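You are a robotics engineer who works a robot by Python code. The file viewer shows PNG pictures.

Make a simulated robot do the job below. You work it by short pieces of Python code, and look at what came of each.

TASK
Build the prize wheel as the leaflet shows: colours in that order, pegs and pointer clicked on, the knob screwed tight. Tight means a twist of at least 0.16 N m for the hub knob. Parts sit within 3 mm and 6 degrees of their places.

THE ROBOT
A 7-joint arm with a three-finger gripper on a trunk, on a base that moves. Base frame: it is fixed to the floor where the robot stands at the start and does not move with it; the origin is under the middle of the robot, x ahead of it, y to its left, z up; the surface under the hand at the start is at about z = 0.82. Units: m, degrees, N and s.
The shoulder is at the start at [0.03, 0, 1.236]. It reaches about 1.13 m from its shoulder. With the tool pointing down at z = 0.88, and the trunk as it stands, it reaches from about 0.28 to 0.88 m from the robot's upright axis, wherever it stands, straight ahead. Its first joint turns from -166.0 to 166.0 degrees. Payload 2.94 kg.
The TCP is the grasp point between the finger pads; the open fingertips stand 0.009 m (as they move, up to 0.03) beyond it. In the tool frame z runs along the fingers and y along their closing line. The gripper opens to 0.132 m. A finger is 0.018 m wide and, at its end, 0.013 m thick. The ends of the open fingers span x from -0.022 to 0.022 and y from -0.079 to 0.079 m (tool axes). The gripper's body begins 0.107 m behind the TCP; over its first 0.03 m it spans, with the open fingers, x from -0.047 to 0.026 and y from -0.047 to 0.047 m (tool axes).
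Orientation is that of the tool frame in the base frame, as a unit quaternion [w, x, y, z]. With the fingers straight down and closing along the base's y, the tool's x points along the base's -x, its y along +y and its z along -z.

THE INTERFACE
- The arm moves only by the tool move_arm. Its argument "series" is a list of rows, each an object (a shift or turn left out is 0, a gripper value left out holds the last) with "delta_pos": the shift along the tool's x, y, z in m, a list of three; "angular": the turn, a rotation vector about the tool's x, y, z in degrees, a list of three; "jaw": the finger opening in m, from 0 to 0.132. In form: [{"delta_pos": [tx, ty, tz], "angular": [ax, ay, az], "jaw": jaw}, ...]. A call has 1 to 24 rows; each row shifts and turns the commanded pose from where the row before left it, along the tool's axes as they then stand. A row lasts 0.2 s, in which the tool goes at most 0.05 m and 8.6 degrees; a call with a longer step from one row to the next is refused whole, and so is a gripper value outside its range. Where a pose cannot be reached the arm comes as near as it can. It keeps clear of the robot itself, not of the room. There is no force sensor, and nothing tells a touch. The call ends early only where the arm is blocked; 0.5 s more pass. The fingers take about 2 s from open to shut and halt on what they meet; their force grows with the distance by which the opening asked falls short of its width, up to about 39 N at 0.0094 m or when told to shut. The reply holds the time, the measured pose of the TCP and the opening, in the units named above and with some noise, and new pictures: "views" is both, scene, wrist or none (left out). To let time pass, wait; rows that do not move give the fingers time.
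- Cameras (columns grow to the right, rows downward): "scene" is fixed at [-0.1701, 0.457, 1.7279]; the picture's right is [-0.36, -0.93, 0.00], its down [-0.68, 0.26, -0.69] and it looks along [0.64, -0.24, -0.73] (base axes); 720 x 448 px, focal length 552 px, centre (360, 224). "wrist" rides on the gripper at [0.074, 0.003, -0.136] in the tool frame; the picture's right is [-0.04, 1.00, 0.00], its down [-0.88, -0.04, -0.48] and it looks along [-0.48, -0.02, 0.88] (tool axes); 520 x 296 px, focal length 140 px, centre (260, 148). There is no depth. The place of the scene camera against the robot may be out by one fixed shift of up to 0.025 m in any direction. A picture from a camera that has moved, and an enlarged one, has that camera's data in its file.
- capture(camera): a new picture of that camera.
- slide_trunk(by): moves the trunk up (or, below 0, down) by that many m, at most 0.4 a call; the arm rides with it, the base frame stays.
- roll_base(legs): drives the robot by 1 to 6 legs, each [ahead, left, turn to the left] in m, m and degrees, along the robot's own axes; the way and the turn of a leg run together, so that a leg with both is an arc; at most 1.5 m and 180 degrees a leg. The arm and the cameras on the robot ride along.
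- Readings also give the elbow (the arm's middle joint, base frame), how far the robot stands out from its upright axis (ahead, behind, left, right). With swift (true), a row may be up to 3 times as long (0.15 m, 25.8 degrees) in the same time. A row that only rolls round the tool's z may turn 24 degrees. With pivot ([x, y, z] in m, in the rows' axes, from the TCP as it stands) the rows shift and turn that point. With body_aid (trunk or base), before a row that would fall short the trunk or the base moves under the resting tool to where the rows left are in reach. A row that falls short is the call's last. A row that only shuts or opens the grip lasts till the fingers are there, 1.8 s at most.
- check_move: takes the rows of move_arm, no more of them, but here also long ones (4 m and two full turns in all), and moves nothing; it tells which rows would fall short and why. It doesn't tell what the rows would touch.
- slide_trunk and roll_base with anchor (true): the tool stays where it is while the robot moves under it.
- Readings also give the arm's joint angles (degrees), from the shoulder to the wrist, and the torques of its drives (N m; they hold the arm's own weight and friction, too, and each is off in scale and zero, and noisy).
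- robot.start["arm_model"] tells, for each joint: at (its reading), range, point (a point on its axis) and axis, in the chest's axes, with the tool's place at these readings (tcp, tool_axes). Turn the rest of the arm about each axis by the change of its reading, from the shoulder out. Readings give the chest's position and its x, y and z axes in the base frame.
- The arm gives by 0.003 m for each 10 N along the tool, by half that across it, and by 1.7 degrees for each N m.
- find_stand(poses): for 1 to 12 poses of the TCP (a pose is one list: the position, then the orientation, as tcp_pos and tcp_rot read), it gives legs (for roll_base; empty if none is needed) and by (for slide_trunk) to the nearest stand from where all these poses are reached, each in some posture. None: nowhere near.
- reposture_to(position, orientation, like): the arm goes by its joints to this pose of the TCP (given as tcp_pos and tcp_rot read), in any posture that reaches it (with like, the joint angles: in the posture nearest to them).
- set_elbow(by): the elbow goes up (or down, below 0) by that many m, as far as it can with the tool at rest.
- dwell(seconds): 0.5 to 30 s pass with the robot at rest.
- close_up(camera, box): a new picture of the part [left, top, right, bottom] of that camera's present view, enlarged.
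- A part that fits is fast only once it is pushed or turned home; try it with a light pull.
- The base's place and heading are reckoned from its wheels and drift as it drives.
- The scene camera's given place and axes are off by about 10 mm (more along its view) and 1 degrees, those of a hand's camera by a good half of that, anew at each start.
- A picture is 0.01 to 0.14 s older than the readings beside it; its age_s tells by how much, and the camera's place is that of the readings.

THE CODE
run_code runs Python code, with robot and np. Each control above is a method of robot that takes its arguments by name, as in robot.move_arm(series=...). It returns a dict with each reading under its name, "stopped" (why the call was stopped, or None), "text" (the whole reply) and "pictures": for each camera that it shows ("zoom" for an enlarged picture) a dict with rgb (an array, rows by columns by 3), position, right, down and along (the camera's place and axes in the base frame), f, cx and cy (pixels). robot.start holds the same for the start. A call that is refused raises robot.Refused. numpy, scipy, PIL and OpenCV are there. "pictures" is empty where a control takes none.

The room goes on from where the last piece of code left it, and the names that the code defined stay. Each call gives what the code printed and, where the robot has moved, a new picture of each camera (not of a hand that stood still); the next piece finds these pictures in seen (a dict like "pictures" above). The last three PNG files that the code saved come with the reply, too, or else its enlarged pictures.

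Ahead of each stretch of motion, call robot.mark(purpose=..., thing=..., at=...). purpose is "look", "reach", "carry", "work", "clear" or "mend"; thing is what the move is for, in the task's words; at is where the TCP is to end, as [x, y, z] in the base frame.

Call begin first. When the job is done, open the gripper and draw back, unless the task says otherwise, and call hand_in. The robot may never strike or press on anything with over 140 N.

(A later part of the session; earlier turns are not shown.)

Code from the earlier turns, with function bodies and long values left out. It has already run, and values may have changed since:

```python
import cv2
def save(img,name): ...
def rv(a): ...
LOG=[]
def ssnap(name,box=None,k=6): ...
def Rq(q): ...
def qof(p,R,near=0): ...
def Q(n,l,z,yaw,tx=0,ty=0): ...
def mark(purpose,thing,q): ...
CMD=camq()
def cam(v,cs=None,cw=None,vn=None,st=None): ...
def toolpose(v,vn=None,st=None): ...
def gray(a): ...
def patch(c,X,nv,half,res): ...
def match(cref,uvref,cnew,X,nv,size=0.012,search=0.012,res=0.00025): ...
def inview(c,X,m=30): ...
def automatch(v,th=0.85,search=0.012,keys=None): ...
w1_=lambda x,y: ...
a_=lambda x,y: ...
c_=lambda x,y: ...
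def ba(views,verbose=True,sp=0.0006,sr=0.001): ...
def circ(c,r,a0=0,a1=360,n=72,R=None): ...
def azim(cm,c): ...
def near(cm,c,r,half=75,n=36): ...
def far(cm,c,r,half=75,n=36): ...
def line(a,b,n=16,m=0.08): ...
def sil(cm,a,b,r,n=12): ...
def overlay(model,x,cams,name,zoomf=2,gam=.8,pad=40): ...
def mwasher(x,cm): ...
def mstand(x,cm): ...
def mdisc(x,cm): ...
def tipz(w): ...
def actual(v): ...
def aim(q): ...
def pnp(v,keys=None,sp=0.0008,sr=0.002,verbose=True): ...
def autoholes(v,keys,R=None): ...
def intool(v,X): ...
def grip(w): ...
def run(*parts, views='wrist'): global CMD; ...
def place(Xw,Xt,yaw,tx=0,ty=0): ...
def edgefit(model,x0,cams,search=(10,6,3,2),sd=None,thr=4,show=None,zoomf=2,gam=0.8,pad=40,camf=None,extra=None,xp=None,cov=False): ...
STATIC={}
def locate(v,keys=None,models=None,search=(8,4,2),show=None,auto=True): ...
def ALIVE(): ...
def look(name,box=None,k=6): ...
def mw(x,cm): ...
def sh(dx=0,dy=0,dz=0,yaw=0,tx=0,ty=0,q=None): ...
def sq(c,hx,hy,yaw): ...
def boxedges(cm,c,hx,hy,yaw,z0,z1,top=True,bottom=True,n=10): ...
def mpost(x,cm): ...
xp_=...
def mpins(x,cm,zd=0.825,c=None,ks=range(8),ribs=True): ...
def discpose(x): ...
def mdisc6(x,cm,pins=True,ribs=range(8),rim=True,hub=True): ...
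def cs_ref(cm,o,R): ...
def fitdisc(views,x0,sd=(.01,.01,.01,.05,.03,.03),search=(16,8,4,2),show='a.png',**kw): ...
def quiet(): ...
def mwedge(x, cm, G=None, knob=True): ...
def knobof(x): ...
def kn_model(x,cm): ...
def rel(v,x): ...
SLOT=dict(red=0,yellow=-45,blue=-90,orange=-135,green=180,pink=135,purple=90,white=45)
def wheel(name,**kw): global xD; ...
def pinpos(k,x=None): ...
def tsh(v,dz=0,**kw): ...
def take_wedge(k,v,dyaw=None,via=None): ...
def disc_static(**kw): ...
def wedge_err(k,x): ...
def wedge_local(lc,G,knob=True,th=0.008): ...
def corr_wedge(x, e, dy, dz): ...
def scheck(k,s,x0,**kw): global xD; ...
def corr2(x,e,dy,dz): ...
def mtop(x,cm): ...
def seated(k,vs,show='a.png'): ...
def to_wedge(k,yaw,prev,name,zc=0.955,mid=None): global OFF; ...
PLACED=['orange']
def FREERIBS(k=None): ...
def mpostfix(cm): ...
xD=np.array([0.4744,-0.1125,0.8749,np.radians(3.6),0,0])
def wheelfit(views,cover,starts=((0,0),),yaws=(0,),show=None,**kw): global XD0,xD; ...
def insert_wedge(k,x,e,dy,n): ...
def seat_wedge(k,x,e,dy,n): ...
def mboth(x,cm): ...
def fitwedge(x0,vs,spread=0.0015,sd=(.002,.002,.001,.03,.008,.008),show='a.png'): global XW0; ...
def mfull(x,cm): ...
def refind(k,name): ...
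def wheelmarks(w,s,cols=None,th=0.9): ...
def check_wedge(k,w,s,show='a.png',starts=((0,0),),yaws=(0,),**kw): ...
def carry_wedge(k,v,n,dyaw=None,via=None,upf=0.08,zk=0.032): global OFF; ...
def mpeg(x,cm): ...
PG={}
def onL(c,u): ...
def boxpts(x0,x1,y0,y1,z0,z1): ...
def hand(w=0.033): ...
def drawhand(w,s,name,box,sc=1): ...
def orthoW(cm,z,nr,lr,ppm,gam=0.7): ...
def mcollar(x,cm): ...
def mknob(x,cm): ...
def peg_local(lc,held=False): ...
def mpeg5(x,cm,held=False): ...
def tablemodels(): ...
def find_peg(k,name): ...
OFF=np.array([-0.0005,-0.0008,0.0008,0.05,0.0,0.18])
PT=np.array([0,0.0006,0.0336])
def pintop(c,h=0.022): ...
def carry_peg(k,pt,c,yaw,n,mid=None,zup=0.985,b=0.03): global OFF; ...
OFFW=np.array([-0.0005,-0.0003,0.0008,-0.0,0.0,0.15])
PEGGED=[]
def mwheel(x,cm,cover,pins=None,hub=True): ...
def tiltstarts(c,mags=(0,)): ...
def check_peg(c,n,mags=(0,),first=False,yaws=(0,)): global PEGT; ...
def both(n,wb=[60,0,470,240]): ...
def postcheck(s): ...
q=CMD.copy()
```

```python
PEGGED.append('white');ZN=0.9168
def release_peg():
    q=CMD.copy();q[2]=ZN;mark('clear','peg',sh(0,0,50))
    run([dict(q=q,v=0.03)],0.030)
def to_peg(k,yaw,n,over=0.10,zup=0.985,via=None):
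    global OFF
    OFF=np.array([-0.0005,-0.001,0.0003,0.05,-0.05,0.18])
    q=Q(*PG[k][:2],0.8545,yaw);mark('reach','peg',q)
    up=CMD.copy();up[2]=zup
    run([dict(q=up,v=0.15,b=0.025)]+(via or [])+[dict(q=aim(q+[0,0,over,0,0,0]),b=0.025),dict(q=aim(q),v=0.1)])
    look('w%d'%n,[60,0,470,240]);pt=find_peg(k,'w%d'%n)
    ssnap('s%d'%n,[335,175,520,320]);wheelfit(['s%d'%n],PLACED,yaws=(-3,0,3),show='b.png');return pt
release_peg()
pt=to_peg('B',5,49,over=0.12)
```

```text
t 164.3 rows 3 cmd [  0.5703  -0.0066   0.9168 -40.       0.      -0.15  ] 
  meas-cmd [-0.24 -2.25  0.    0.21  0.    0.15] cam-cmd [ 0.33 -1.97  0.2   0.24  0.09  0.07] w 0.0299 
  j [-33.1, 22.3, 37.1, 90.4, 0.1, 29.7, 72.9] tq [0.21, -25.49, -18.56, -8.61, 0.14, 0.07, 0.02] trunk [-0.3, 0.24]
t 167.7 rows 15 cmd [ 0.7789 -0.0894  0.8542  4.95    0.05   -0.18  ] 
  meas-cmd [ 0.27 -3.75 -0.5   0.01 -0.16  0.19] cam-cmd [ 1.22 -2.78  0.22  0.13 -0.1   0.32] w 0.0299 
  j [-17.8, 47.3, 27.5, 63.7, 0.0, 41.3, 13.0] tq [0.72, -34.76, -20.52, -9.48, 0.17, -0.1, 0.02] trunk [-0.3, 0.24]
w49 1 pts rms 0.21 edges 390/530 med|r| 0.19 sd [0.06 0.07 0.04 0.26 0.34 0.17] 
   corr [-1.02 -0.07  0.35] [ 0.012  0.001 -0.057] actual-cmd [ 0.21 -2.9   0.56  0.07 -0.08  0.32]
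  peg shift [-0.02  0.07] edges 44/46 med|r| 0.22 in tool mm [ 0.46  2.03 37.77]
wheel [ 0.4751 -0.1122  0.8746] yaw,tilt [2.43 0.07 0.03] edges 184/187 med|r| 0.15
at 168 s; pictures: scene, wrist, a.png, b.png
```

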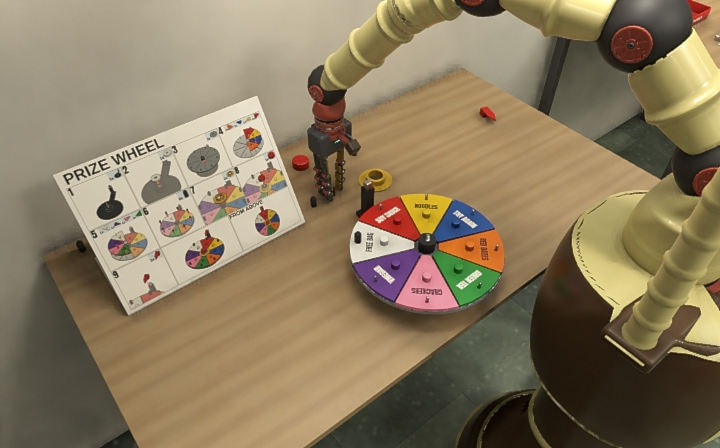

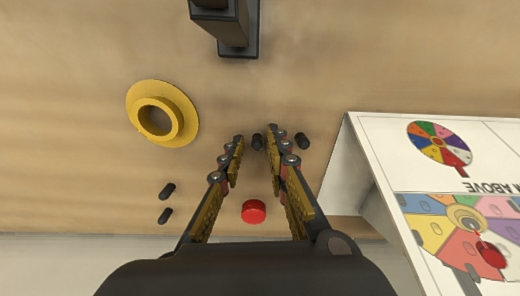

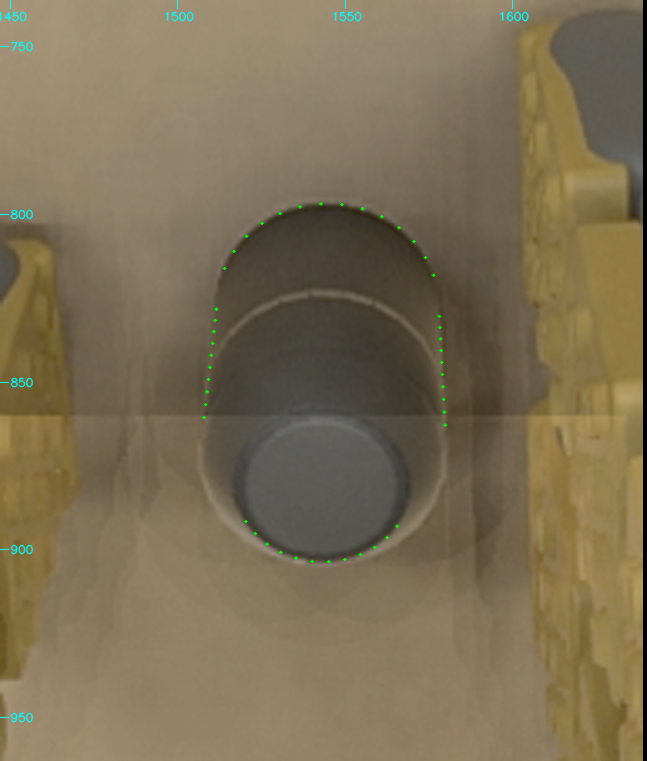

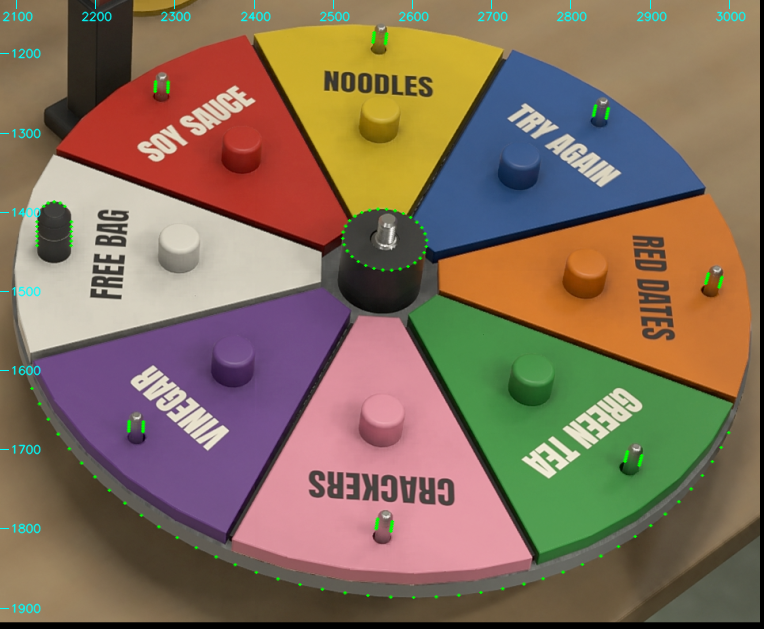

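```python
def check_peg(c,n,mags=(0,),yaws=(0,),zsd=0.0002):
    global PEGT
    w,s='w%s'%n,'s%s'%n;pins=[i for i in range(8) if i!=(SLOT[c]//45)%8]
    wheelfit([s],PLACED,tiltstarts(c,mags),yaws,pins=pins)
    STATIC['disc']=lambda cm,x=xD.copy():mwheel(x,cm,PLACED,pins=pins)
    wheelmarks(w,s);A=locate(w,models=['disc'],auto=False,search=(5,3,2))
    o,R=toolpose(w)
    ax=R@PEGT[1];x0=np.r_[o+R@PEGT[0],-ax[1],ax[0]]
    x,i=edgefit(lambda x,cm:mpeg5(x,cm,True),x0,[w,s],search=(8,4,2),sd=[.002,.002,zsd,.02,.02],show='a.png',zoomf=4,pad=50,gam=.6)
    Rp=rv([x[3],x[4],0]);pt=(R.T@(x[:3]-o),R.T@Rp[:,2])
    od,Rd_=discpose(xD);e=x[:3]-pintop(c,0.008);h=e@Rd_[:,2];e=x[:3]-pintop(c,0.008+min(h,0.014))
    tl=np.degrees(xD[4:])@tiltstarts(c,(1,))[0]
    print('   peg-pin mm',(e[:2]*1e3).round(2),'above wedge %.2f'%(h*1e3),'wheel dips %.2f'%tl,'lean',np.degrees(x[3:]).round(2),i,'in tool',(pt[0]*1e3).round(2),np.degrees(pt[1][:2]).round(1))
    return x,e,h,tl
def grip_peg(k,pt,n):
    global PEGT
    g=tsh([pt[0]*0.8,(pt[1]-PT[1])*0.8],-(pt[2]-PT[2])*1e3)
    mark('reach','peg',g)
    run([dict(q=g,jaw=0.022)],0.004)
    STATIC.pop('g_'+k,None);w='w%dg'%n
    look(w,[60,0,470,240]);locate(w,models=tablemodels(),auto=True,search=(12,6,3,2));o,R=toolpose(w)
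    x,i=edgefit(lambda x,cm:mpeg5(x,cm,True),[*PG[k],0,0],[w],search=(8,4,2),sd=[.003,.003,1e-5,.03,.03],show='b.png',zoomf=4,pad=50,gam=.6)
    PEGT=(R.T@(x[:3]-o),R.T@rv([x[3],x[4],0])[:,2]);print('   gripped: in tool',(PEGT[0]*1e3).round(2),np.degrees(PEGT[1][:2]).round(1),i)
    return 0.011<LOG[-1]['width']<0.0165
def yawfor(c): d=pintop(c)-cam('s0')['position'];return np.degrees(np.arctan2(d[1],d[0]))
def carry_peg(c,n,yaw=None,mid=None,zup=0.985,b=0.03,pre=None):
    global OFF
    OFF=OFFW.copy();q=place(pintop(c)+[0,0,0.004],PEGT[0],yawfor(c) if yaw is None else yaw)
    mark('carry','peg',q);up=CMD.copy();up[2]=zup
    run((pre or [dict(q=up,v=0.16,b=b)])+(mid or [])+[dict(q=aim(q+[0,0,0.036,0,0,0]),b=0.015),dict(q=aim(q),v=0.06)])
    both(n);return check_peg(c,n)
def fit_peg(c,n,x,e,h,tl,gain=0.65):
    global ZN
    for j in range(3):
        if np.hypot(*e[:2])<0.00085: break
        q=sh(*(-gain*e[:2]*1e3),-max(0,h*1e3-15.3));mark('carry','peg',q)
        run([dict(q=q,v=0.02)]);both('%d%s'%(n,'cde'[j]));x,e,h,tl=check_peg(c,'%d%s'%(n,'cde'[j]))
    else: print('NOT aligned');return x,e,h,tl
    q=sh(*(-0.5*e[:2]*1e3),-(h*1e3-7.5));mark('carry','peg',q)
    run([dict(q=sh(0,0,h*1e3-7.5-0.5,q=q),v=0.02,b=0.0004),dict(q=q,v=0.02)] if h>0.016 else [dict(q=q,v=0.02)]);both('%da'%n)
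    x,e,h,tl=check_peg(c,'%da'%n,mags=(0,0.8,1.5))
    if h>0.0095 or tl>0.5: print('NOT on the pin');return x,e,h,tl
    return press_peg(c,n,x,e,h,tl)
def press_peg(c,n,x,e,h,tl,depth=8.7):
    global ZN
    ZN=CMD[2]-h-np.radians(tl)*-0.1419*0;a=np.radians(SLOT[c])+xD[3];u=np.array([np.cos(a),np.sin(a)])
    q=sh(*(-0.4*e[:2]*1e3+0.3*u),-(h*1e3+depth));mark('work','peg',q)
    run([dict(q=q,v=0.02)]);both('%dp'%n);x,e,h,tl=check_peg(c,'%dp'%n,mags=(1.2,1.7,2.3),zsd=0.0004)
    if h>0.0007 or tl>2.3: print('NOT flush');return x,e,h,tl
    q=CMD.copy();q[2]=ZN+0.0052;mark('work','peg',q)
    run([dict(q=q,v=0.03)]);both('%dq'%n);x,e,h,tl=check_peg(c,'%dq'%n,mags=(0,-0.8,-1.5),zsd=0.0004)
    print('HOLDS' if h<0.0007 and tl<-0.9 else 'DOES NOT HOLD');return x,e,h,tl
OFFW=np.array([-0.0004,-0.0008,0.0003,0.05,0.0,0.15])
if grip_peg('B',pt,49): st=carry_peg('purple',50)
```

```text
t 168.8 rows 2 cmd [ 0.7784 -0.0883  0.85    4.95    0.05   -0.18  ] 
  meas-cmd [-0.67 -2.64 -0.13  0.01 -0.16  0.19] cam-cmd [-1.6  -1.7   0.02  0.11 -0.11  0.37] w 0.0133 
  j [-18.0, 47.6, 27.6, 63.6, 0.0, 41.0, 13.2] tq [0.0, -34.76, -20.92, -9.84, 0.0, 0.13, 0.06] trunk [-0.3, 0.24]
w49g 1 pts rms 0.26 edges 348/484 med|r| 0.19 sd [0.06 0.08 0.04 0.26 0.34 0.18] 
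   corr [ 0.47 -0.23  0.25] [-0.023 -0.008 -0.034] actual-cmd [-1.11 -2.02  0.27  0.07 -0.13  0.36]
   gripped: in tool [-0.38  0.54 33.3 ] [-2.1 -0.3] edges 25/26 med|r| 0.12
t 172.4 rows 16 cmd [  0.4688   0.0302   0.9338 -40.9198   0.      -0.15  ] 
  meas-cmd [-0.98 -0.77 -0.84  0.19 -0.1   0.21] cam-cmd [ 0.29  0.06 -0.5   0.19 -0.22  0.11] w 0.0133 
  j [-43.4, 14.3, 39.9, 98.5, -0.3, 27.2, 84.6] tq [0.24, -22.37, -17.08, -7.72, 0.02, -0.08, -0.08] trunk [-0.3, 0.24]
wheel [ 0.4751 -0.1122  0.8746] yaw,tilt [2.42 0.03 0.09] edges 154/173 med|r| 0.15
w50 11 pts rms 0.18 edges 127/145 med|r| 0.29 sd [0.15 0.09 0.16 0.53 0.61 0.28] 
   corr [-0.9  -0.98  0.83] [ 0.11   0.031 -0.014] actual-cmd [-0.7  -0.67  0.2   0.18 -0.11  0.14]
   peg-pin mm [-0.29  0.13] above wedge 18.06 wheel dips -0.03 lean [1.5  1.44] edges 48/52 med|r| 0.16 in tool [-0.36  0.59 33.28] [-2.2 -0.3]
at 172 s; pictures: scene, wrist, b.png, a.png
```

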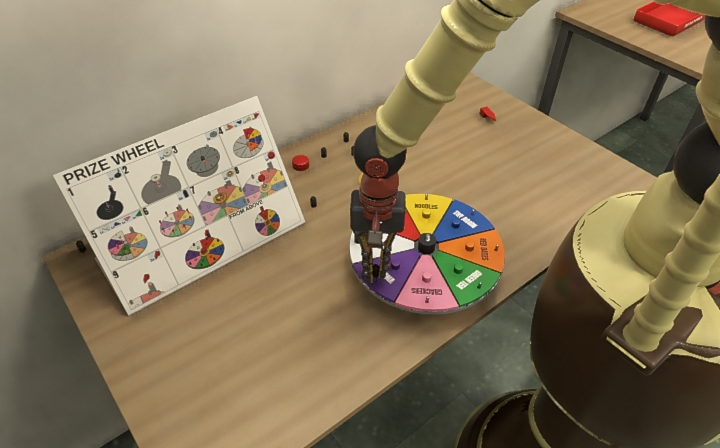

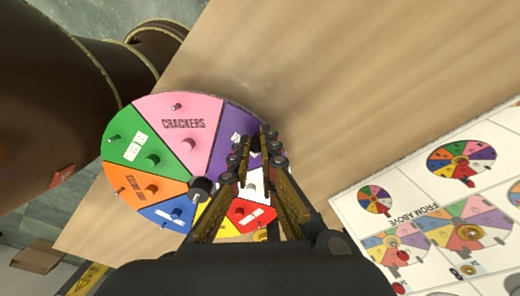

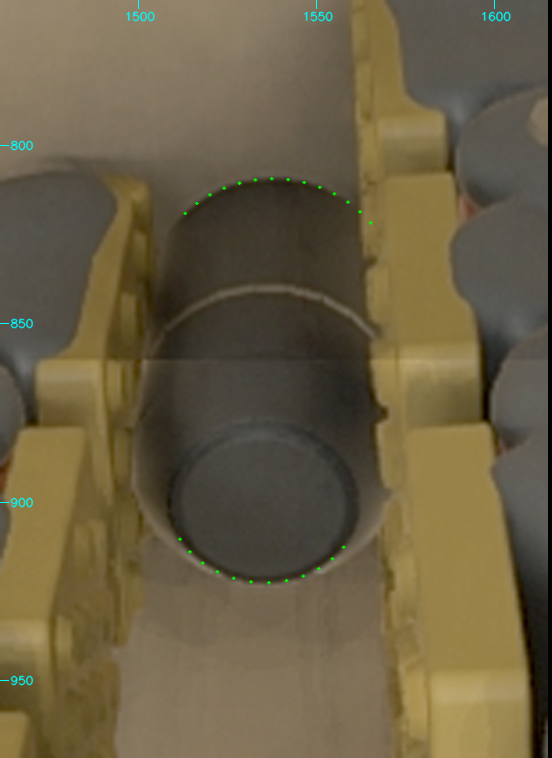

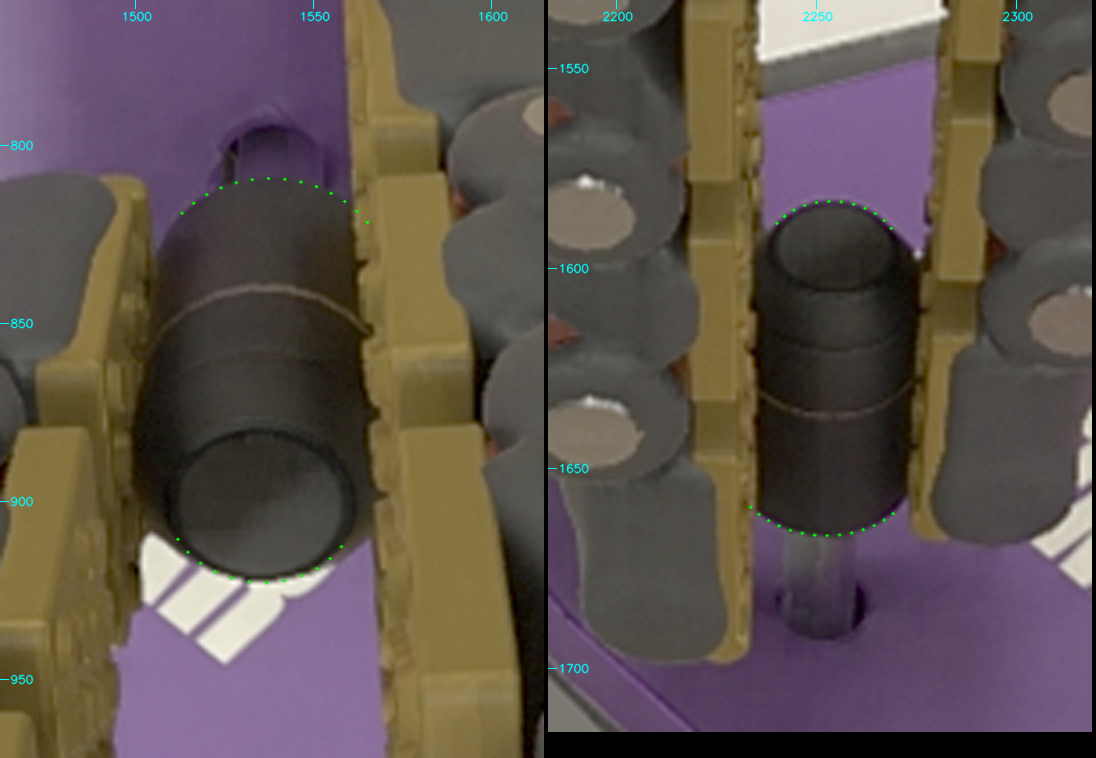

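```python
def relean(x,dxy=(0,0),dz=0,want=(0,0)):
    Rc=Rq(CMD);pb=CMD[:3]+Rc@PEGT[0];dR=rv([*(np.radians(want)-x[3:5]),0]);R2=dR@Rc
    return qof(pb+np.array([dxy[0],dxy[1],dz])-R2@PEGT[0],R2,near=CMD[3])
x,e,h,tl=st
q=relean(x,-0.5*e[:2],-(h-0.0155));mark('carry','peg',q)
run([dict(q=q,v=0.02)]);both('50b');st=check_peg('purple','50b')
st=fit_peg('purple',50,*st)
```

```text
t 173.3 rows 2 cmd [  0.4681   0.031    0.9312 -40.9178  -1.5029  -1.5904] 
  meas-cmd [-0.82 -1.94  0.56 -0.04 -0.16  0.03] cam-cmd [ 1.63 -1.34 -0.41  0.13 -0.15 -0.03] w 0.0133 
  j [-44.7, 14.5, 40.1, 98.3, -5.1, 26.9, 90.3] tq [-0.09, -23.14, -17.55, -7.27, 0.0, 0.09, -0.05] trunk [-0.3, 0.24]
wheel [ 0.4751 -0.1122  0.8746] yaw,tilt [2.42 0.03 0.07] edges 146/173 med|r| 0.14
w50b 10 pts rms 0.19 edges 117/145 med|r| 0.32 sd [0.15 0.08 0.15 0.53 0.65 0.28] 
   corr [-1.84  0.17  0.99] [ 0.096 -0.008 -0.035] actual-cmd [-0.22 -0.98  0.49  0.09 -0.06 -0.04]
   peg-pin mm [ 0.44 -0.15] above wedge 15.82 wheel dips -0.03 lean [ 0.37 -0.38] edges 47/52 med|r| 0.16 in tool [-0.34  0.64 33.26] [-2.2 -0.6]
t 174.3 rows 3 cmd [  0.4679   0.0311   0.9229 -40.9178  -1.5029  -1.5904] 
  meas-cmd [-0.29 -2.01 -0.12  0.07 -0.16  0.02] cam-cmd [ 1.49 -0.76  0.32  0.17 -0.16 -0.14] w 0.0133 
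  j [-44.8, 15.3, 40.5, 97.9, -5.3, 26.2, 90.5] tq [-0.57, -22.88, -17.26, -7.3, -0.08, -0.05, 0.06] trunk [-0.3, 0.24]
wheel [ 0.475  -0.1122  0.8747] yaw,tilt [2.41 0.04 0.07] edges 144/173 med|r| 0.13
w50a 10 pts rms 0.24 edges 123/145 med|r| 0.38 sd [0.14 0.08 0.15 0.5  0.61 0.28] 
   corr [-1.53  0.14  0.65] [ 0.071  0.053 -0.045] actual-cmd [-0.21 -0.5   0.84  0.12 -0.09 -0.09]
   peg-pin mm [0.19 0.27] above wedge 7.65 wheel dips -0.04 lean [ 0.25 -0.15] edges 43/52 med|r| 0.28 in tool [-0.3   0.55 33.37] [-2.4 -0.4]
t 175.6 rows 5 cmd [  0.4678   0.0313   0.9066 -40.9178  -1.5029  -1.5904] 
  meas-cmd [ 0.11 -1.88  6.13  0.19 -0.27 -0.18] cam-cmd [-0.16 -2.02  6.07  0.09 -0.33 -0.18] w 0.0133 
  j [-44.8, 16.5, 41.1, 97.1, -5.9, 25.1, 91.2] tq [-1.64, -17.1, -13.38, -4.99, 0.31, -0.67, 0.09] trunk [-0.3, 0.24]
wheel [ 0.4747 -0.1126  0.8752] yaw,tilt [ 2.38 -1.58 -0.03] edges 140/173 med|r| 0.14
w50p 9 pts rms 0.24 edges 119/159 med|r| 0.36 sd [0.13 0.07 0.15 0.53 0.6  0.28] 
   corr [-0.47  0.21 -0.1 ] [ 0.149 -0.02   0.047] actual-cmd [-0.54 -1.41  5.85  0.13 -0.18 -0.2 ]
   peg-pin mm [ 0.16 -0.13] above wedge -0.21 wheel dips 1.58 lean [ 0.18 -0.25] edges 48/52 med|r| 0.11 in tool [-0.32  0.64 33.33] [-2.4 -0.4]
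t 176.6 rows 3 cmd [  0.4678   0.0313   0.9205 -40.9178  -1.5029  -1.5904] 
  meas-cmd [-0.25 -2.71 -1.27  0.07  0.15  0.11] cam-cmd [ 0.02 -2.21 -1.53  0.12  0.3   0.03] w 0.0133 
  j [-44.5, 15.4, 40.9, 98.0, -4.6, 25.3, 89.7] tq [0.1, -24.53, -18.58, -7.6, -0.22, -0.05, 0.09] trunk [-0.3, 0.24]
wheel [ 0.4751 -0.1125  0.8748] yaw,tilt [ 2.62  1.23 -0.15] edges 141/173 med|r| 0.13
w50q 9 pts rms 0.17 edges 116/145 med|r| 0.20 sd [0.13 0.08 0.15 0.53 0.6  0.27] 
   corr [-0.51  0.38  0.33] [-0.005  0.029 -0.071] actual-cmd [-0.63 -1.91 -1.23  0.05  0.29  0.06]
   peg-pin mm [ 0.21 -0.09] above wedge 0.04 wheel dips -1.22 lean [0.71 0.01] edges 47/52 med|r| 0.14 in tool [-0.33  0.61 33.39] [-2.4 -0.4]
HOLDS
at 177 s; pictures: scene, wrist, a.png
```

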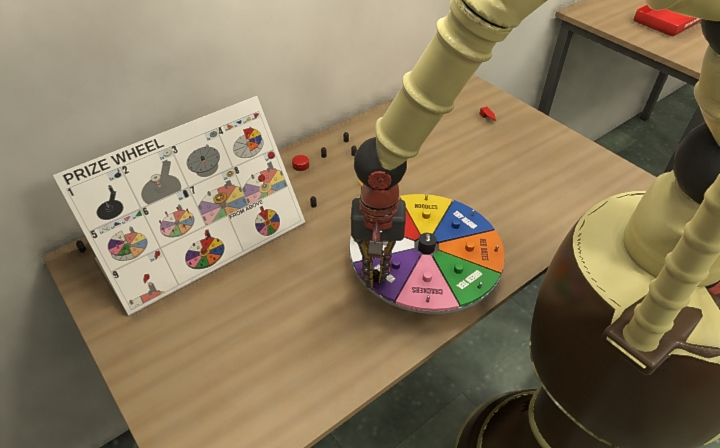

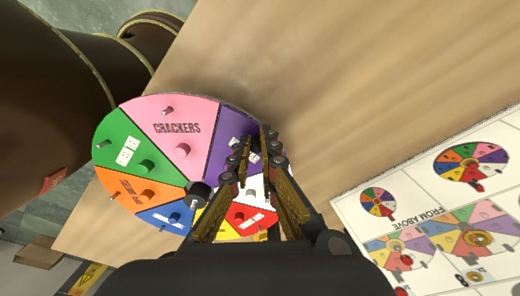

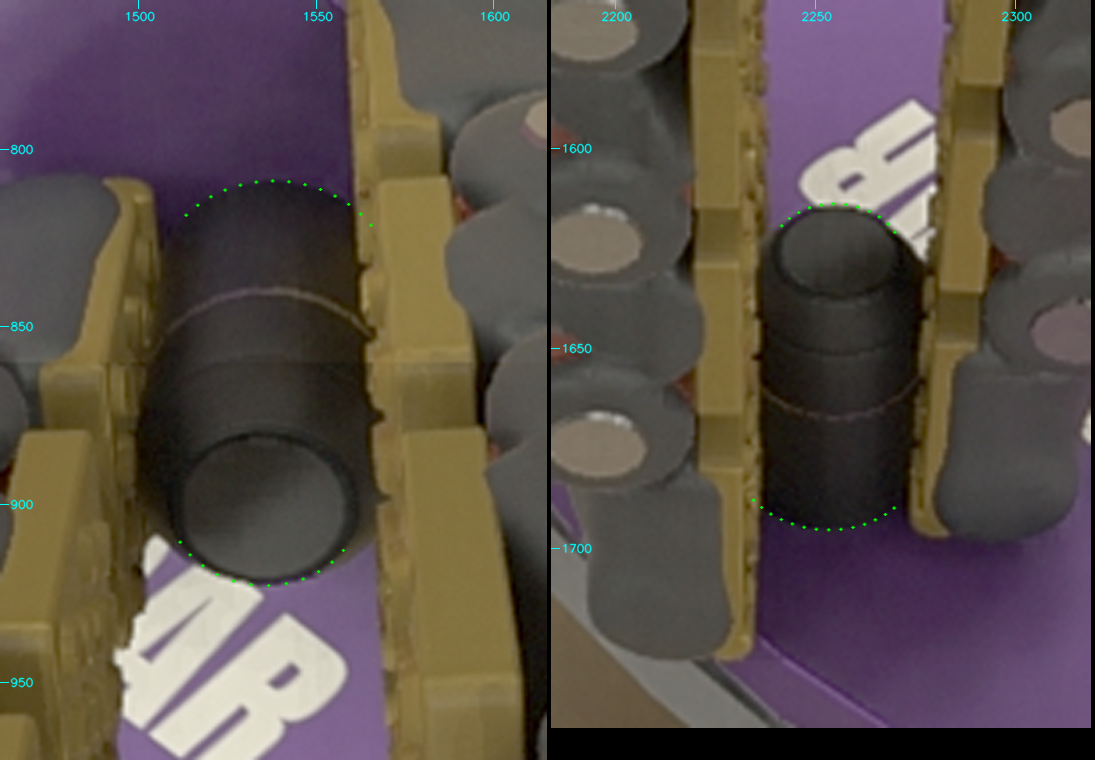

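```python
PEGGED.append('purple')
release_peg()
pt=to_peg('A',90,51,over=0.10,zup=0.975)
```

```text
t 177.9 rows 3 cmd [  0.4678   0.0313   0.9153 -40.9178  -1.5029  -1.5904] 
  meas-cmd [ 1.11 -1.35  0.03 -0.04  0.05  0.17] cam-cmd [ 1.41 -1.08  1.62  0.15  0.03  0.12] w 0.0299 
  j [-44.6, 16.0, 40.9, 97.5, -4.9, 25.4, 90.1] tq [0.83, -23.45, -16.98, -6.66, 0.01, -0.04, -0.02] trunk [-0.3, 0.24]
t 183.2 rows 24 cmd [ 0.7755 -0.0326  0.8542 89.95    0.05   -0.18  ] 
  meas-cmd [-1.21 -3.6  -0.7  -0.12 -0.42 -0.09] cam-cmd [-2.33  0.09  0.11 -0.12 -0.2   0.12] w 0.0299 
  j [-22.5, 49.6, 25.9, 61.2, -0.3, 42.9, -67.0] tq [0.69, -35.44, -21.19, -10.18, 0.04, 0.21, -0.04] trunk [-0.3, 0.24]
w51 0 pts rms 0.00 edges 162/484 med|r| 0.16 sd [0.12 0.14 0.08 0.67 0.61 0.26] 
   corr [ 0.99 -1.55 -0.14] [-0.074 -0.021  0.027] actual-cmd [-1.32 -1.63 -0.13 -0.09 -0.27  0.1 ]
  peg shift [ 0.02 -0.03] edges 42/46 med|r| 0.22 in tool mm [-0.75 -0.79 37.07]
wheel [ 0.4748 -0.112   0.8746] yaw,tilt [2.46 0.12 0.04] edges 187/190 med|r| 0.14
at 183 s; pictures: scene, wrist, a.png, b.png
```

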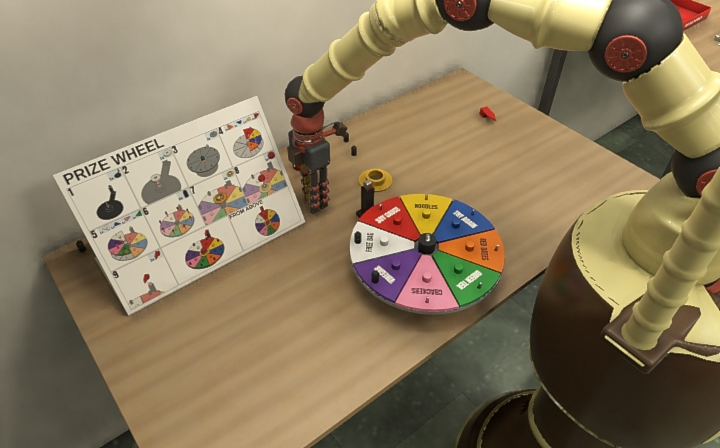

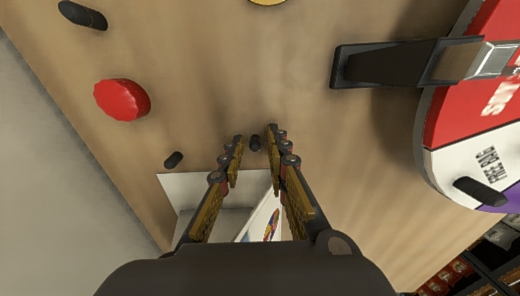

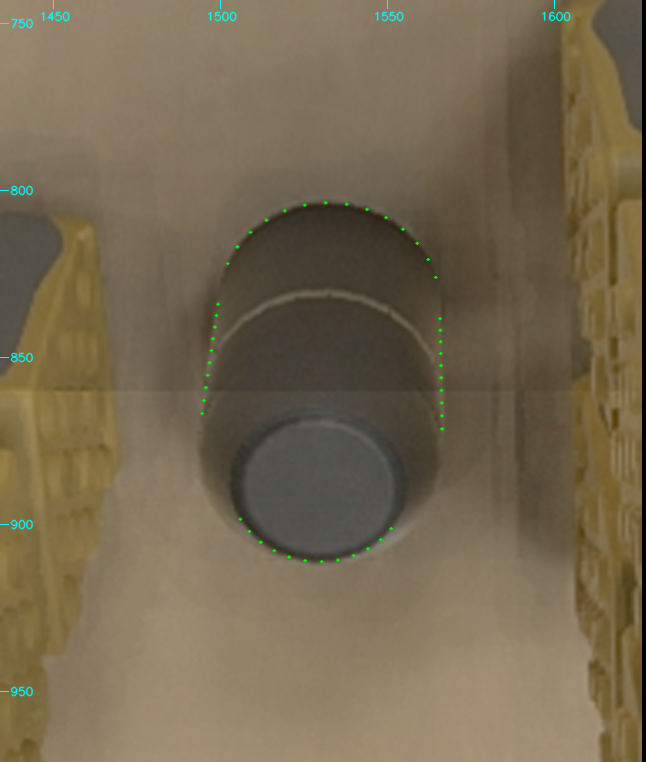

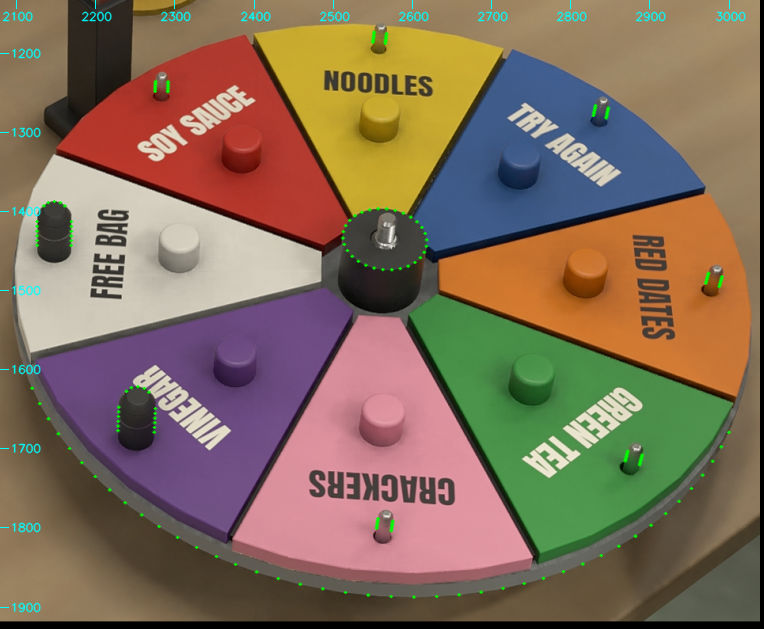

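```python
import inspect
r=robot.capture(camera='scene');p=r['pictures']['scene']
save(cv2.resize(p['rgb'],None,fx=2,fy=2,interpolation=cv2.INTER_CUBIC),'a.png')
r=robot.capture(camera='wrist');p=r['pictures']['wrist']
save(cv2.resize(p['rgb'],None,fx=2.5,fy=2.5,interpolation=cv2.INTER_CUBIC),'b.png')
print(r['text'])
```

```text
taken
at 183 s; pictures: a.png, b.png
```

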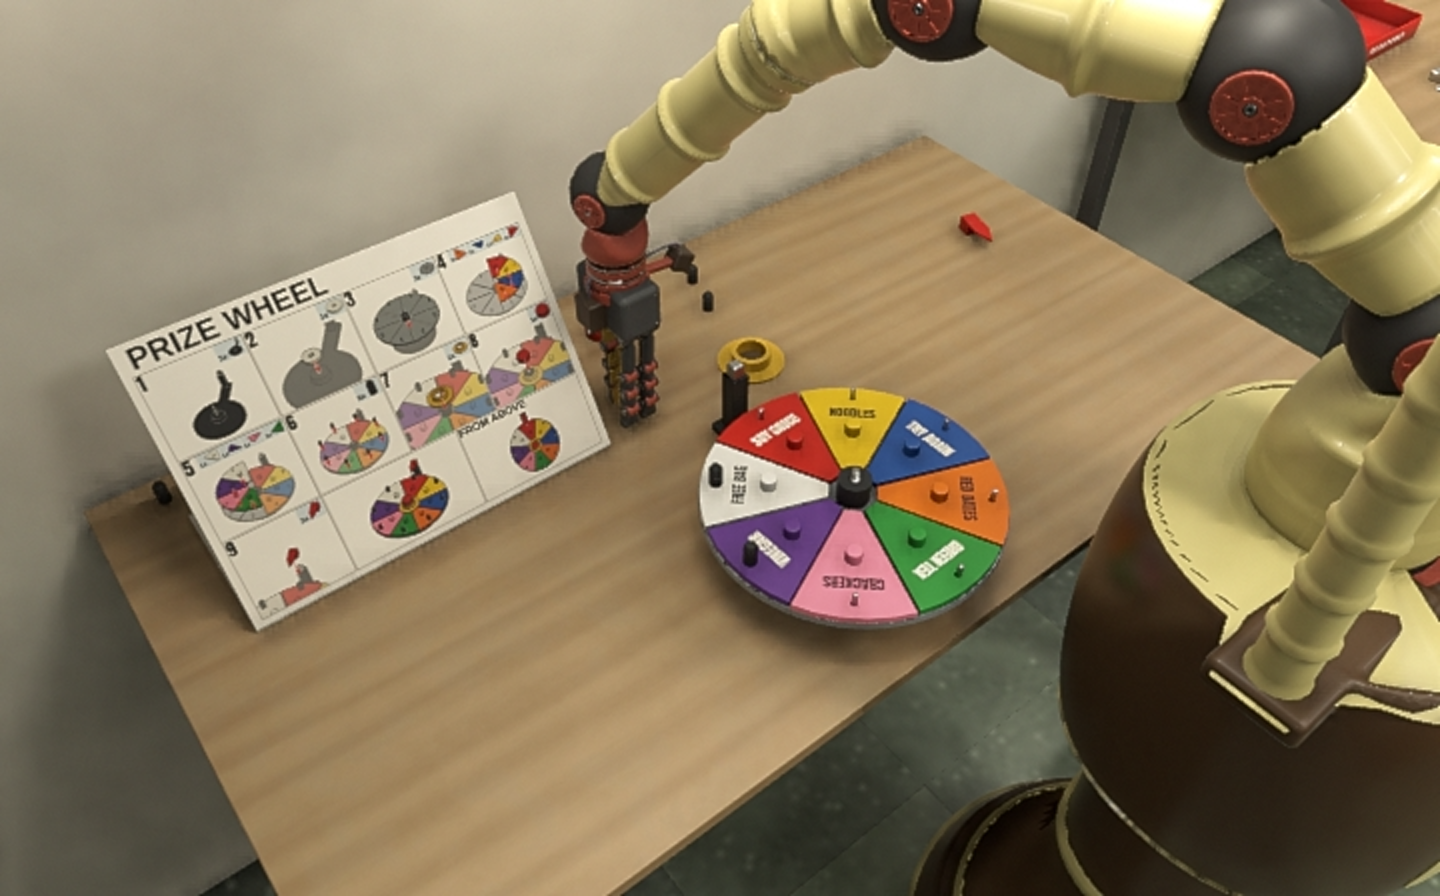

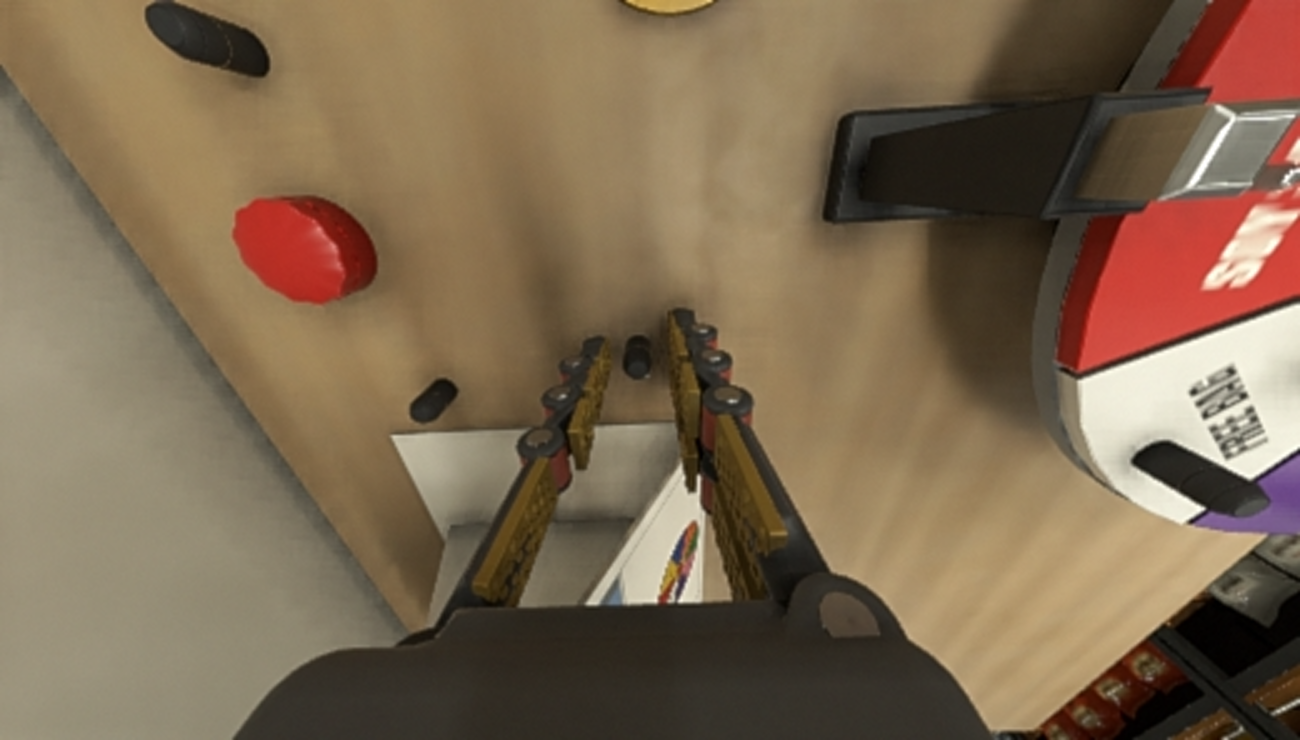

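```python
print(grip_peg('A',pt,51))
```

```text
t 184.3 rows 2 cmd [ 0.7766 -0.032   0.8507 89.95    0.05   -0.18  ] 
  meas-cmd [-0.68 -1.99 -1.83 -0.12 -0.49  0.  ] cam-cmd [-0.39 -0.4  -1.77 -0.06 -0.31  0.13] w 0.0134 
  j [-22.4, 50.3, 25.7, 60.6, -0.3, 43.0, -67.0] tq [0.2, -36.04, -21.49, -10.22, -0.09, 0.06, 0.12] trunk [-0.3, 0.24]
w51g 0 pts rms 0.00 edges 111/438 med|r| 0.14 sd [0.16 0.18 0.14 0.76 0.97 0.41] 
   corr [-0.38 -1.67  0.93] [-0.018 -0.026 -0.013] actual-cmd [-0.69 -2.11 -0.86 -0.07 -0.33  0.11]
   gripped: in tool [-0.6   0.56 32.87] [ 0.2 -0.2] edges 25/26 med|r| 0.09
True
at 184 s; pictures: scene, wrist, b.png
```

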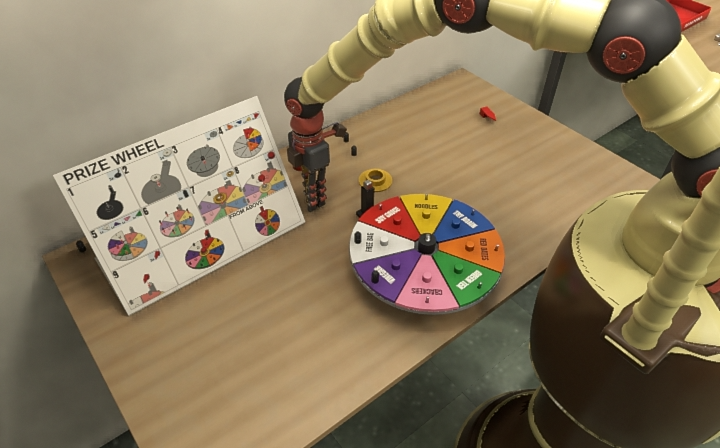

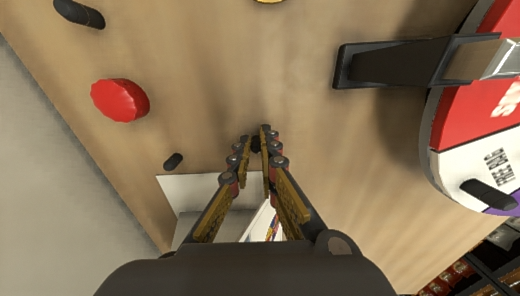

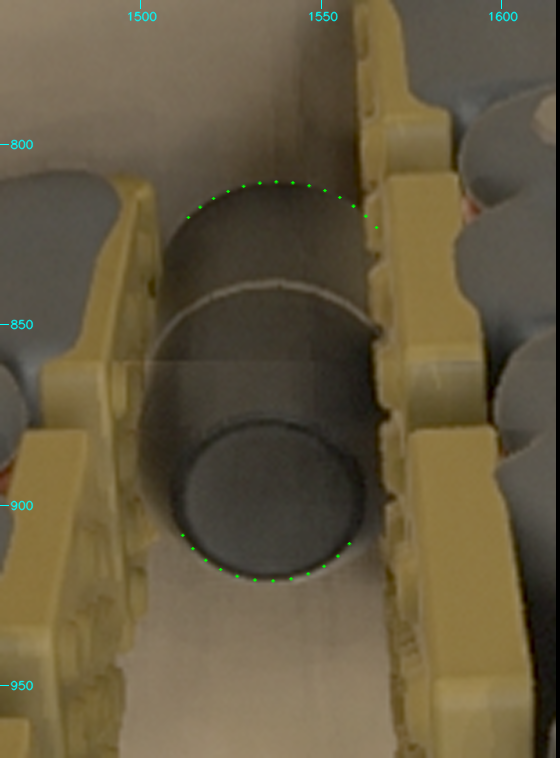

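```python
print(yawfor('pink'),yawfor('green'),yawfor('orange'),yawfor('blue'),yawfor('yellow'),yawfor('red'))
st=carry_peg('pink',52,yaw=yawfor('pink')+180)
```

```text
-49.83689162905297 -57.6090756635414 -58.608912380432535 -54.25624169587189 -47.58769436207948 -41.26115967292365
t 188.3 rows 18 cmd [  0.3715  -0.0154   0.9335 130.1131   0.      -0.15  ] 
  meas-cmd [ 1.6  -1.28  1.03 -0.16 -0.03  0.31] cam-cmd [-0.78 -1.44  0.2   0.01  0.04  0.44] w 0.0134 
  j [-48.1, 4.0, 44.4, 112.0, 0.4, 19.4, -82.1] tq [-0.64, -18.08, -15.57, -5.22, -0.07, 0.0, 0.0] trunk [-0.3, 0.24]
wheel [ 0.4749 -0.1121  0.8748] yaw,tilt [ 2.46  0.03 -0.01] edges 138/176 med|r| 0.16
w52 7 pts rms 0.12 edges 53/134 med|r| 0.35 sd [0.12 0.17 0.06 0.89 0.59 0.19] 
   corr [1.77 0.01 0.53] [-0.035 -0.074 -0.021] actual-cmd [ 1.18 -1.5   0.64 -0.01  0.    0.36]
   peg-pin mm [ 1.51 -0.85] above wedge 18.72 wheel dips -0.01 lean [-0.08  0.36] edges 45/52 med|r| 0.11 in tool [-0.42  0.62 32.56] [ 0.  -0.2]
at 188 s; pictures: scene, wrist, a.png
```

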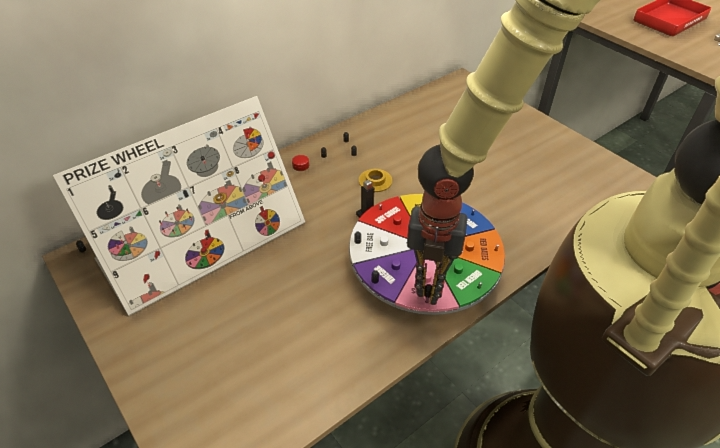

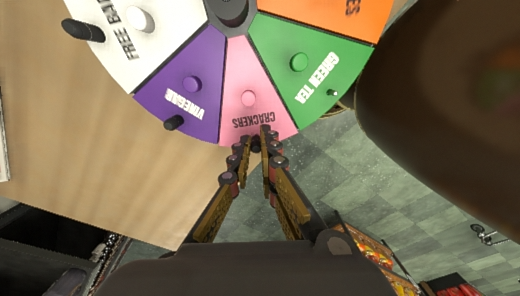

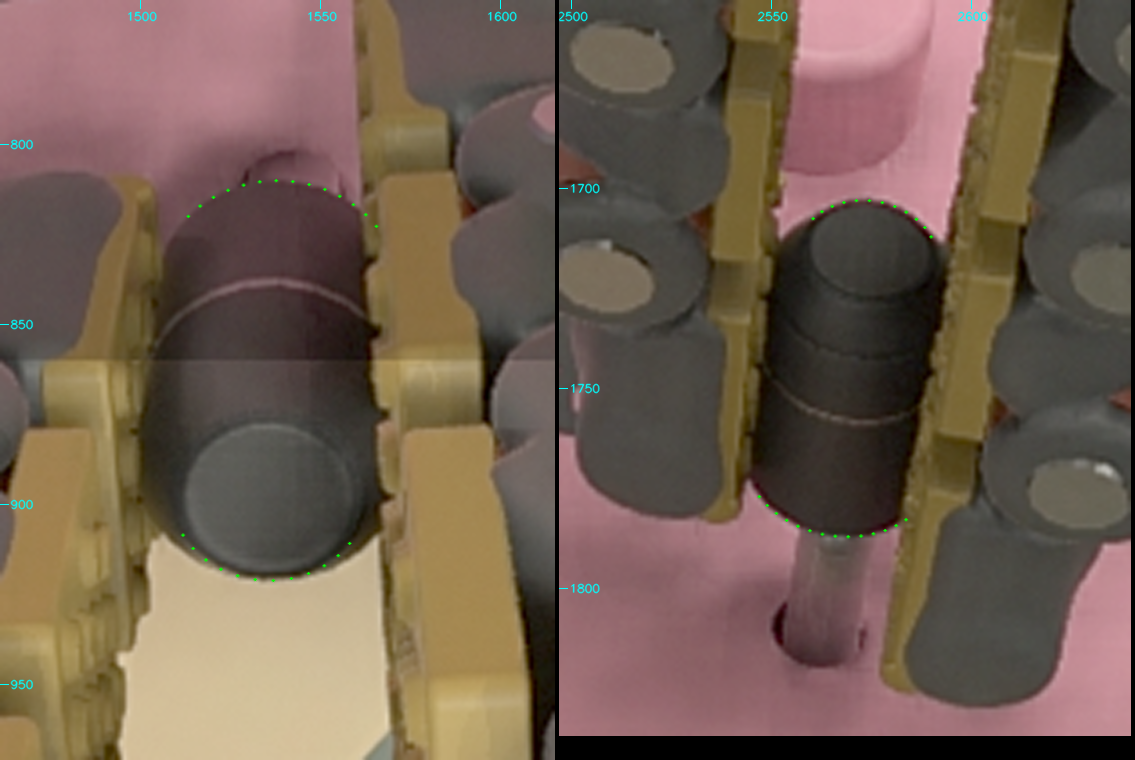

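```python
st=fit_peg('pink',52,*st)
```

```text
t 189.0 rows 2 cmd [  0.3705  -0.0149   0.93   130.1131   0.      -0.15  ] 
  meas-cmd [ 1.38  0.01  0.15 -0.16 -0.03  0.31] cam-cmd [ 0.45 -0.29  0.56  0.05 -0.06  0.36] w 0.0134 
  j [-48.3, 4.4, 44.7, 111.7, 0.4, 19.0, -82.0] tq [1.04, -17.84, -15.16, -5.25, 0.14, -0.02, -0.02] trunk [-0.3, 0.24]
wheel [ 0.4748 -0.1121  0.8748] yaw,tilt [2.46 0.04 0.  ] edges 140/176 med|r| 0.16
w52c 7 pts rms 0.10 edges 48/134 med|r| 0.32 sd [0.12 0.17 0.06 0.9  0.59 0.18] 
   corr [ 1.05 -1.01 -0.09] [-0.013 -0.026 -0.026] actual-cmd [ 1.58 -1.3   0.44  0.02 -0.07  0.33]
   peg-pin mm [ 0.97 -0.15] above wedge 15.08 wheel dips -0.03 lean [-0.16  0.36] edges 45/52 med|r| 0.16 in tool [-0.4   0.6  32.56] [ 0.  -0.2]
t 189.6 rows 1 cmd [  0.3699  -0.0148   0.93   130.1131   0.      -0.15  ] 
  meas-cmd [ 0.64 -1.13 -1.75 -0.16 -0.03  0.31] cam-cmd [-1.53 -1.22  0.43 -0.01  0.04  0.45] w 0.0134 
  j [-48.4, 4.4, 44.7, 111.8, 0.4, 18.9, -81.8] tq [0.16, -18.54, -15.14, -5.59, 0.07, 0.05, 0.01] trunk [-0.3, 0.24]
wheel [ 0.4748 -0.1121  0.8748] yaw,tilt [2.46 0.04 0.01] edges 141/176 med|r| 0.16
w52d 7 pts rms 0.13 edges 44/134 med|r| 0.33 sd [0.12 0.18 0.06 0.91 0.59 0.19] 
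   corr [ 2.41 -0.25 -0.42] [-0.022 -0.107  0.022] actual-cmd [ 1.11 -1.54 -0.09  0.01  0.02  0.34]
   peg-pin mm [-0.2  -0.24] above wedge 14.50 wheel dips -0.04 lean [-0.1   0.44] edges 45/52 med|r| 0.12 in tool [-0.45  0.64 32.6 ] [ 0.1 -0.3]
t 190.3 rows 2 cmd [  0.37    -0.0147   0.923  130.1131   0.      -0.15  ] 
  meas-cmd [ 0.51  0.33 -0.65 -0.16 -0.03  0.31] cam-cmd [ 1.07 -0.8  -0.18 -0.06 -0.03  0.39] w 0.0134 
  j [-48.3, 5.3, 45.2, 111.3, 0.5, 18.1, -82.0] tq [0.19, -18.55, -15.6, -5.21, 0.06, 0.01, 0.03] trunk [-0.3, 0.24]
wheel [ 0.4749 -0.1121  0.8755] yaw,tilt [ 2.45 -0.23 -0.13] edges 142/176 med|r| 0.18
w52a 7 pts rms 0.44 edges 43/134 med|r| 0.32 sd [0.13 0.18 0.06 0.98 0.64 0.18] 
   corr [ 0.57 -0.33 -0.33] [-0.051 -0.029  0.029] actual-cmd [ 1.68 -1.28 -0.59 -0.03 -0.08  0.36]
   peg-pin mm [0.55 0.02] above wedge 7.12 wheel dips 0.25 lean [-0.11  0.28] edges 42/52 med|r| 0.23 in tool [-0.35  0.59 32.51] [ 0.  -0.1]
t 191.5 rows 5 cmd [  0.3695  -0.0145   0.9072 130.1131   0.      -0.15  ] 
  meas-cmd [ 1.08 -1.47  4.57 -0.16  0.    0.15] cam-cmd [-0.38 -0.84  4.77 -0.2  -0.13  0.18] w 0.0134 
  j [-48.7, 6.6, 46.0, 110.4, -0.5, 16.9, -80.6] tq [-1.54, -14.64, -12.39, -4.26, 0.54, -0.2, -0.12] trunk [-0.3, 0.24]
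wheel [ 0.475  -0.1126  0.8753] yaw,tilt [ 2.34 -1.08 -1.19] edges 139/176 med|r| 0.17
w52p 7 pts rms 0.15 edges 30/134 med|r| 0.36 sd [0.11 0.16 0.05 0.9  0.54 0.18] 
   corr [ 2.26 -0.94 -0.1 ] [ 0.006 -0.035  0.121] actual-cmd [ 1.84 -1.86  4.64 -0.08 -0.12  0.15]
   peg-pin mm [ 0.06 -0.14] above wedge 0.02 wheel dips 1.61 lean [-0.03  0.22] edges 46/52 med|r| 0.10 in tool [-0.46  0.64 32.48] [ 0.2 -0.1]
t 192.3 rows 3 cmd [  0.3695  -0.0145   0.9211 130.1131   0.      -0.15  ] 
  meas-cmd [ 0.97 -2.48 -1.33 -0.16  0.13  0.34] cam-cmd [-1.   -2.73 -0.84  0.02  0.15  0.57] w 0.0134 
  j [-48.4, 5.4, 45.5, 111.3, 0.9, 17.6, -82.4] tq [-2.55, -18.54, -16.11, -6.22, 0.21, 0.17, 0.27] trunk [-0.3, 0.24]
wheel [ 0.4747 -0.1124  0.8753] yaw,tilt [2.68 0.94 1.09] edges 137/176 med|r| 0.18
w52q 7 pts rms 0.12 edges 39/134 med|r| 0.51 sd [0.11 0.17 0.05 0.93 0.55 0.18] 
   corr [ 2.08  0.08 -0.58] [-0.025 -0.136  0.021] actual-cmd [ 1.38 -2.73 -1.56  0.04  0.12  0.43]
   peg-pin mm [ 0.03 -0.15] above wedge 0.09 wheel dips -1.44 lean [0.09 0.48] edges 46/52 med|r| 0.13 in tool [-0.46  0.64 32.61] [ 0.1 -0.2]
HOLDS
at 192 s; pictures: scene, wrist, a.png
```

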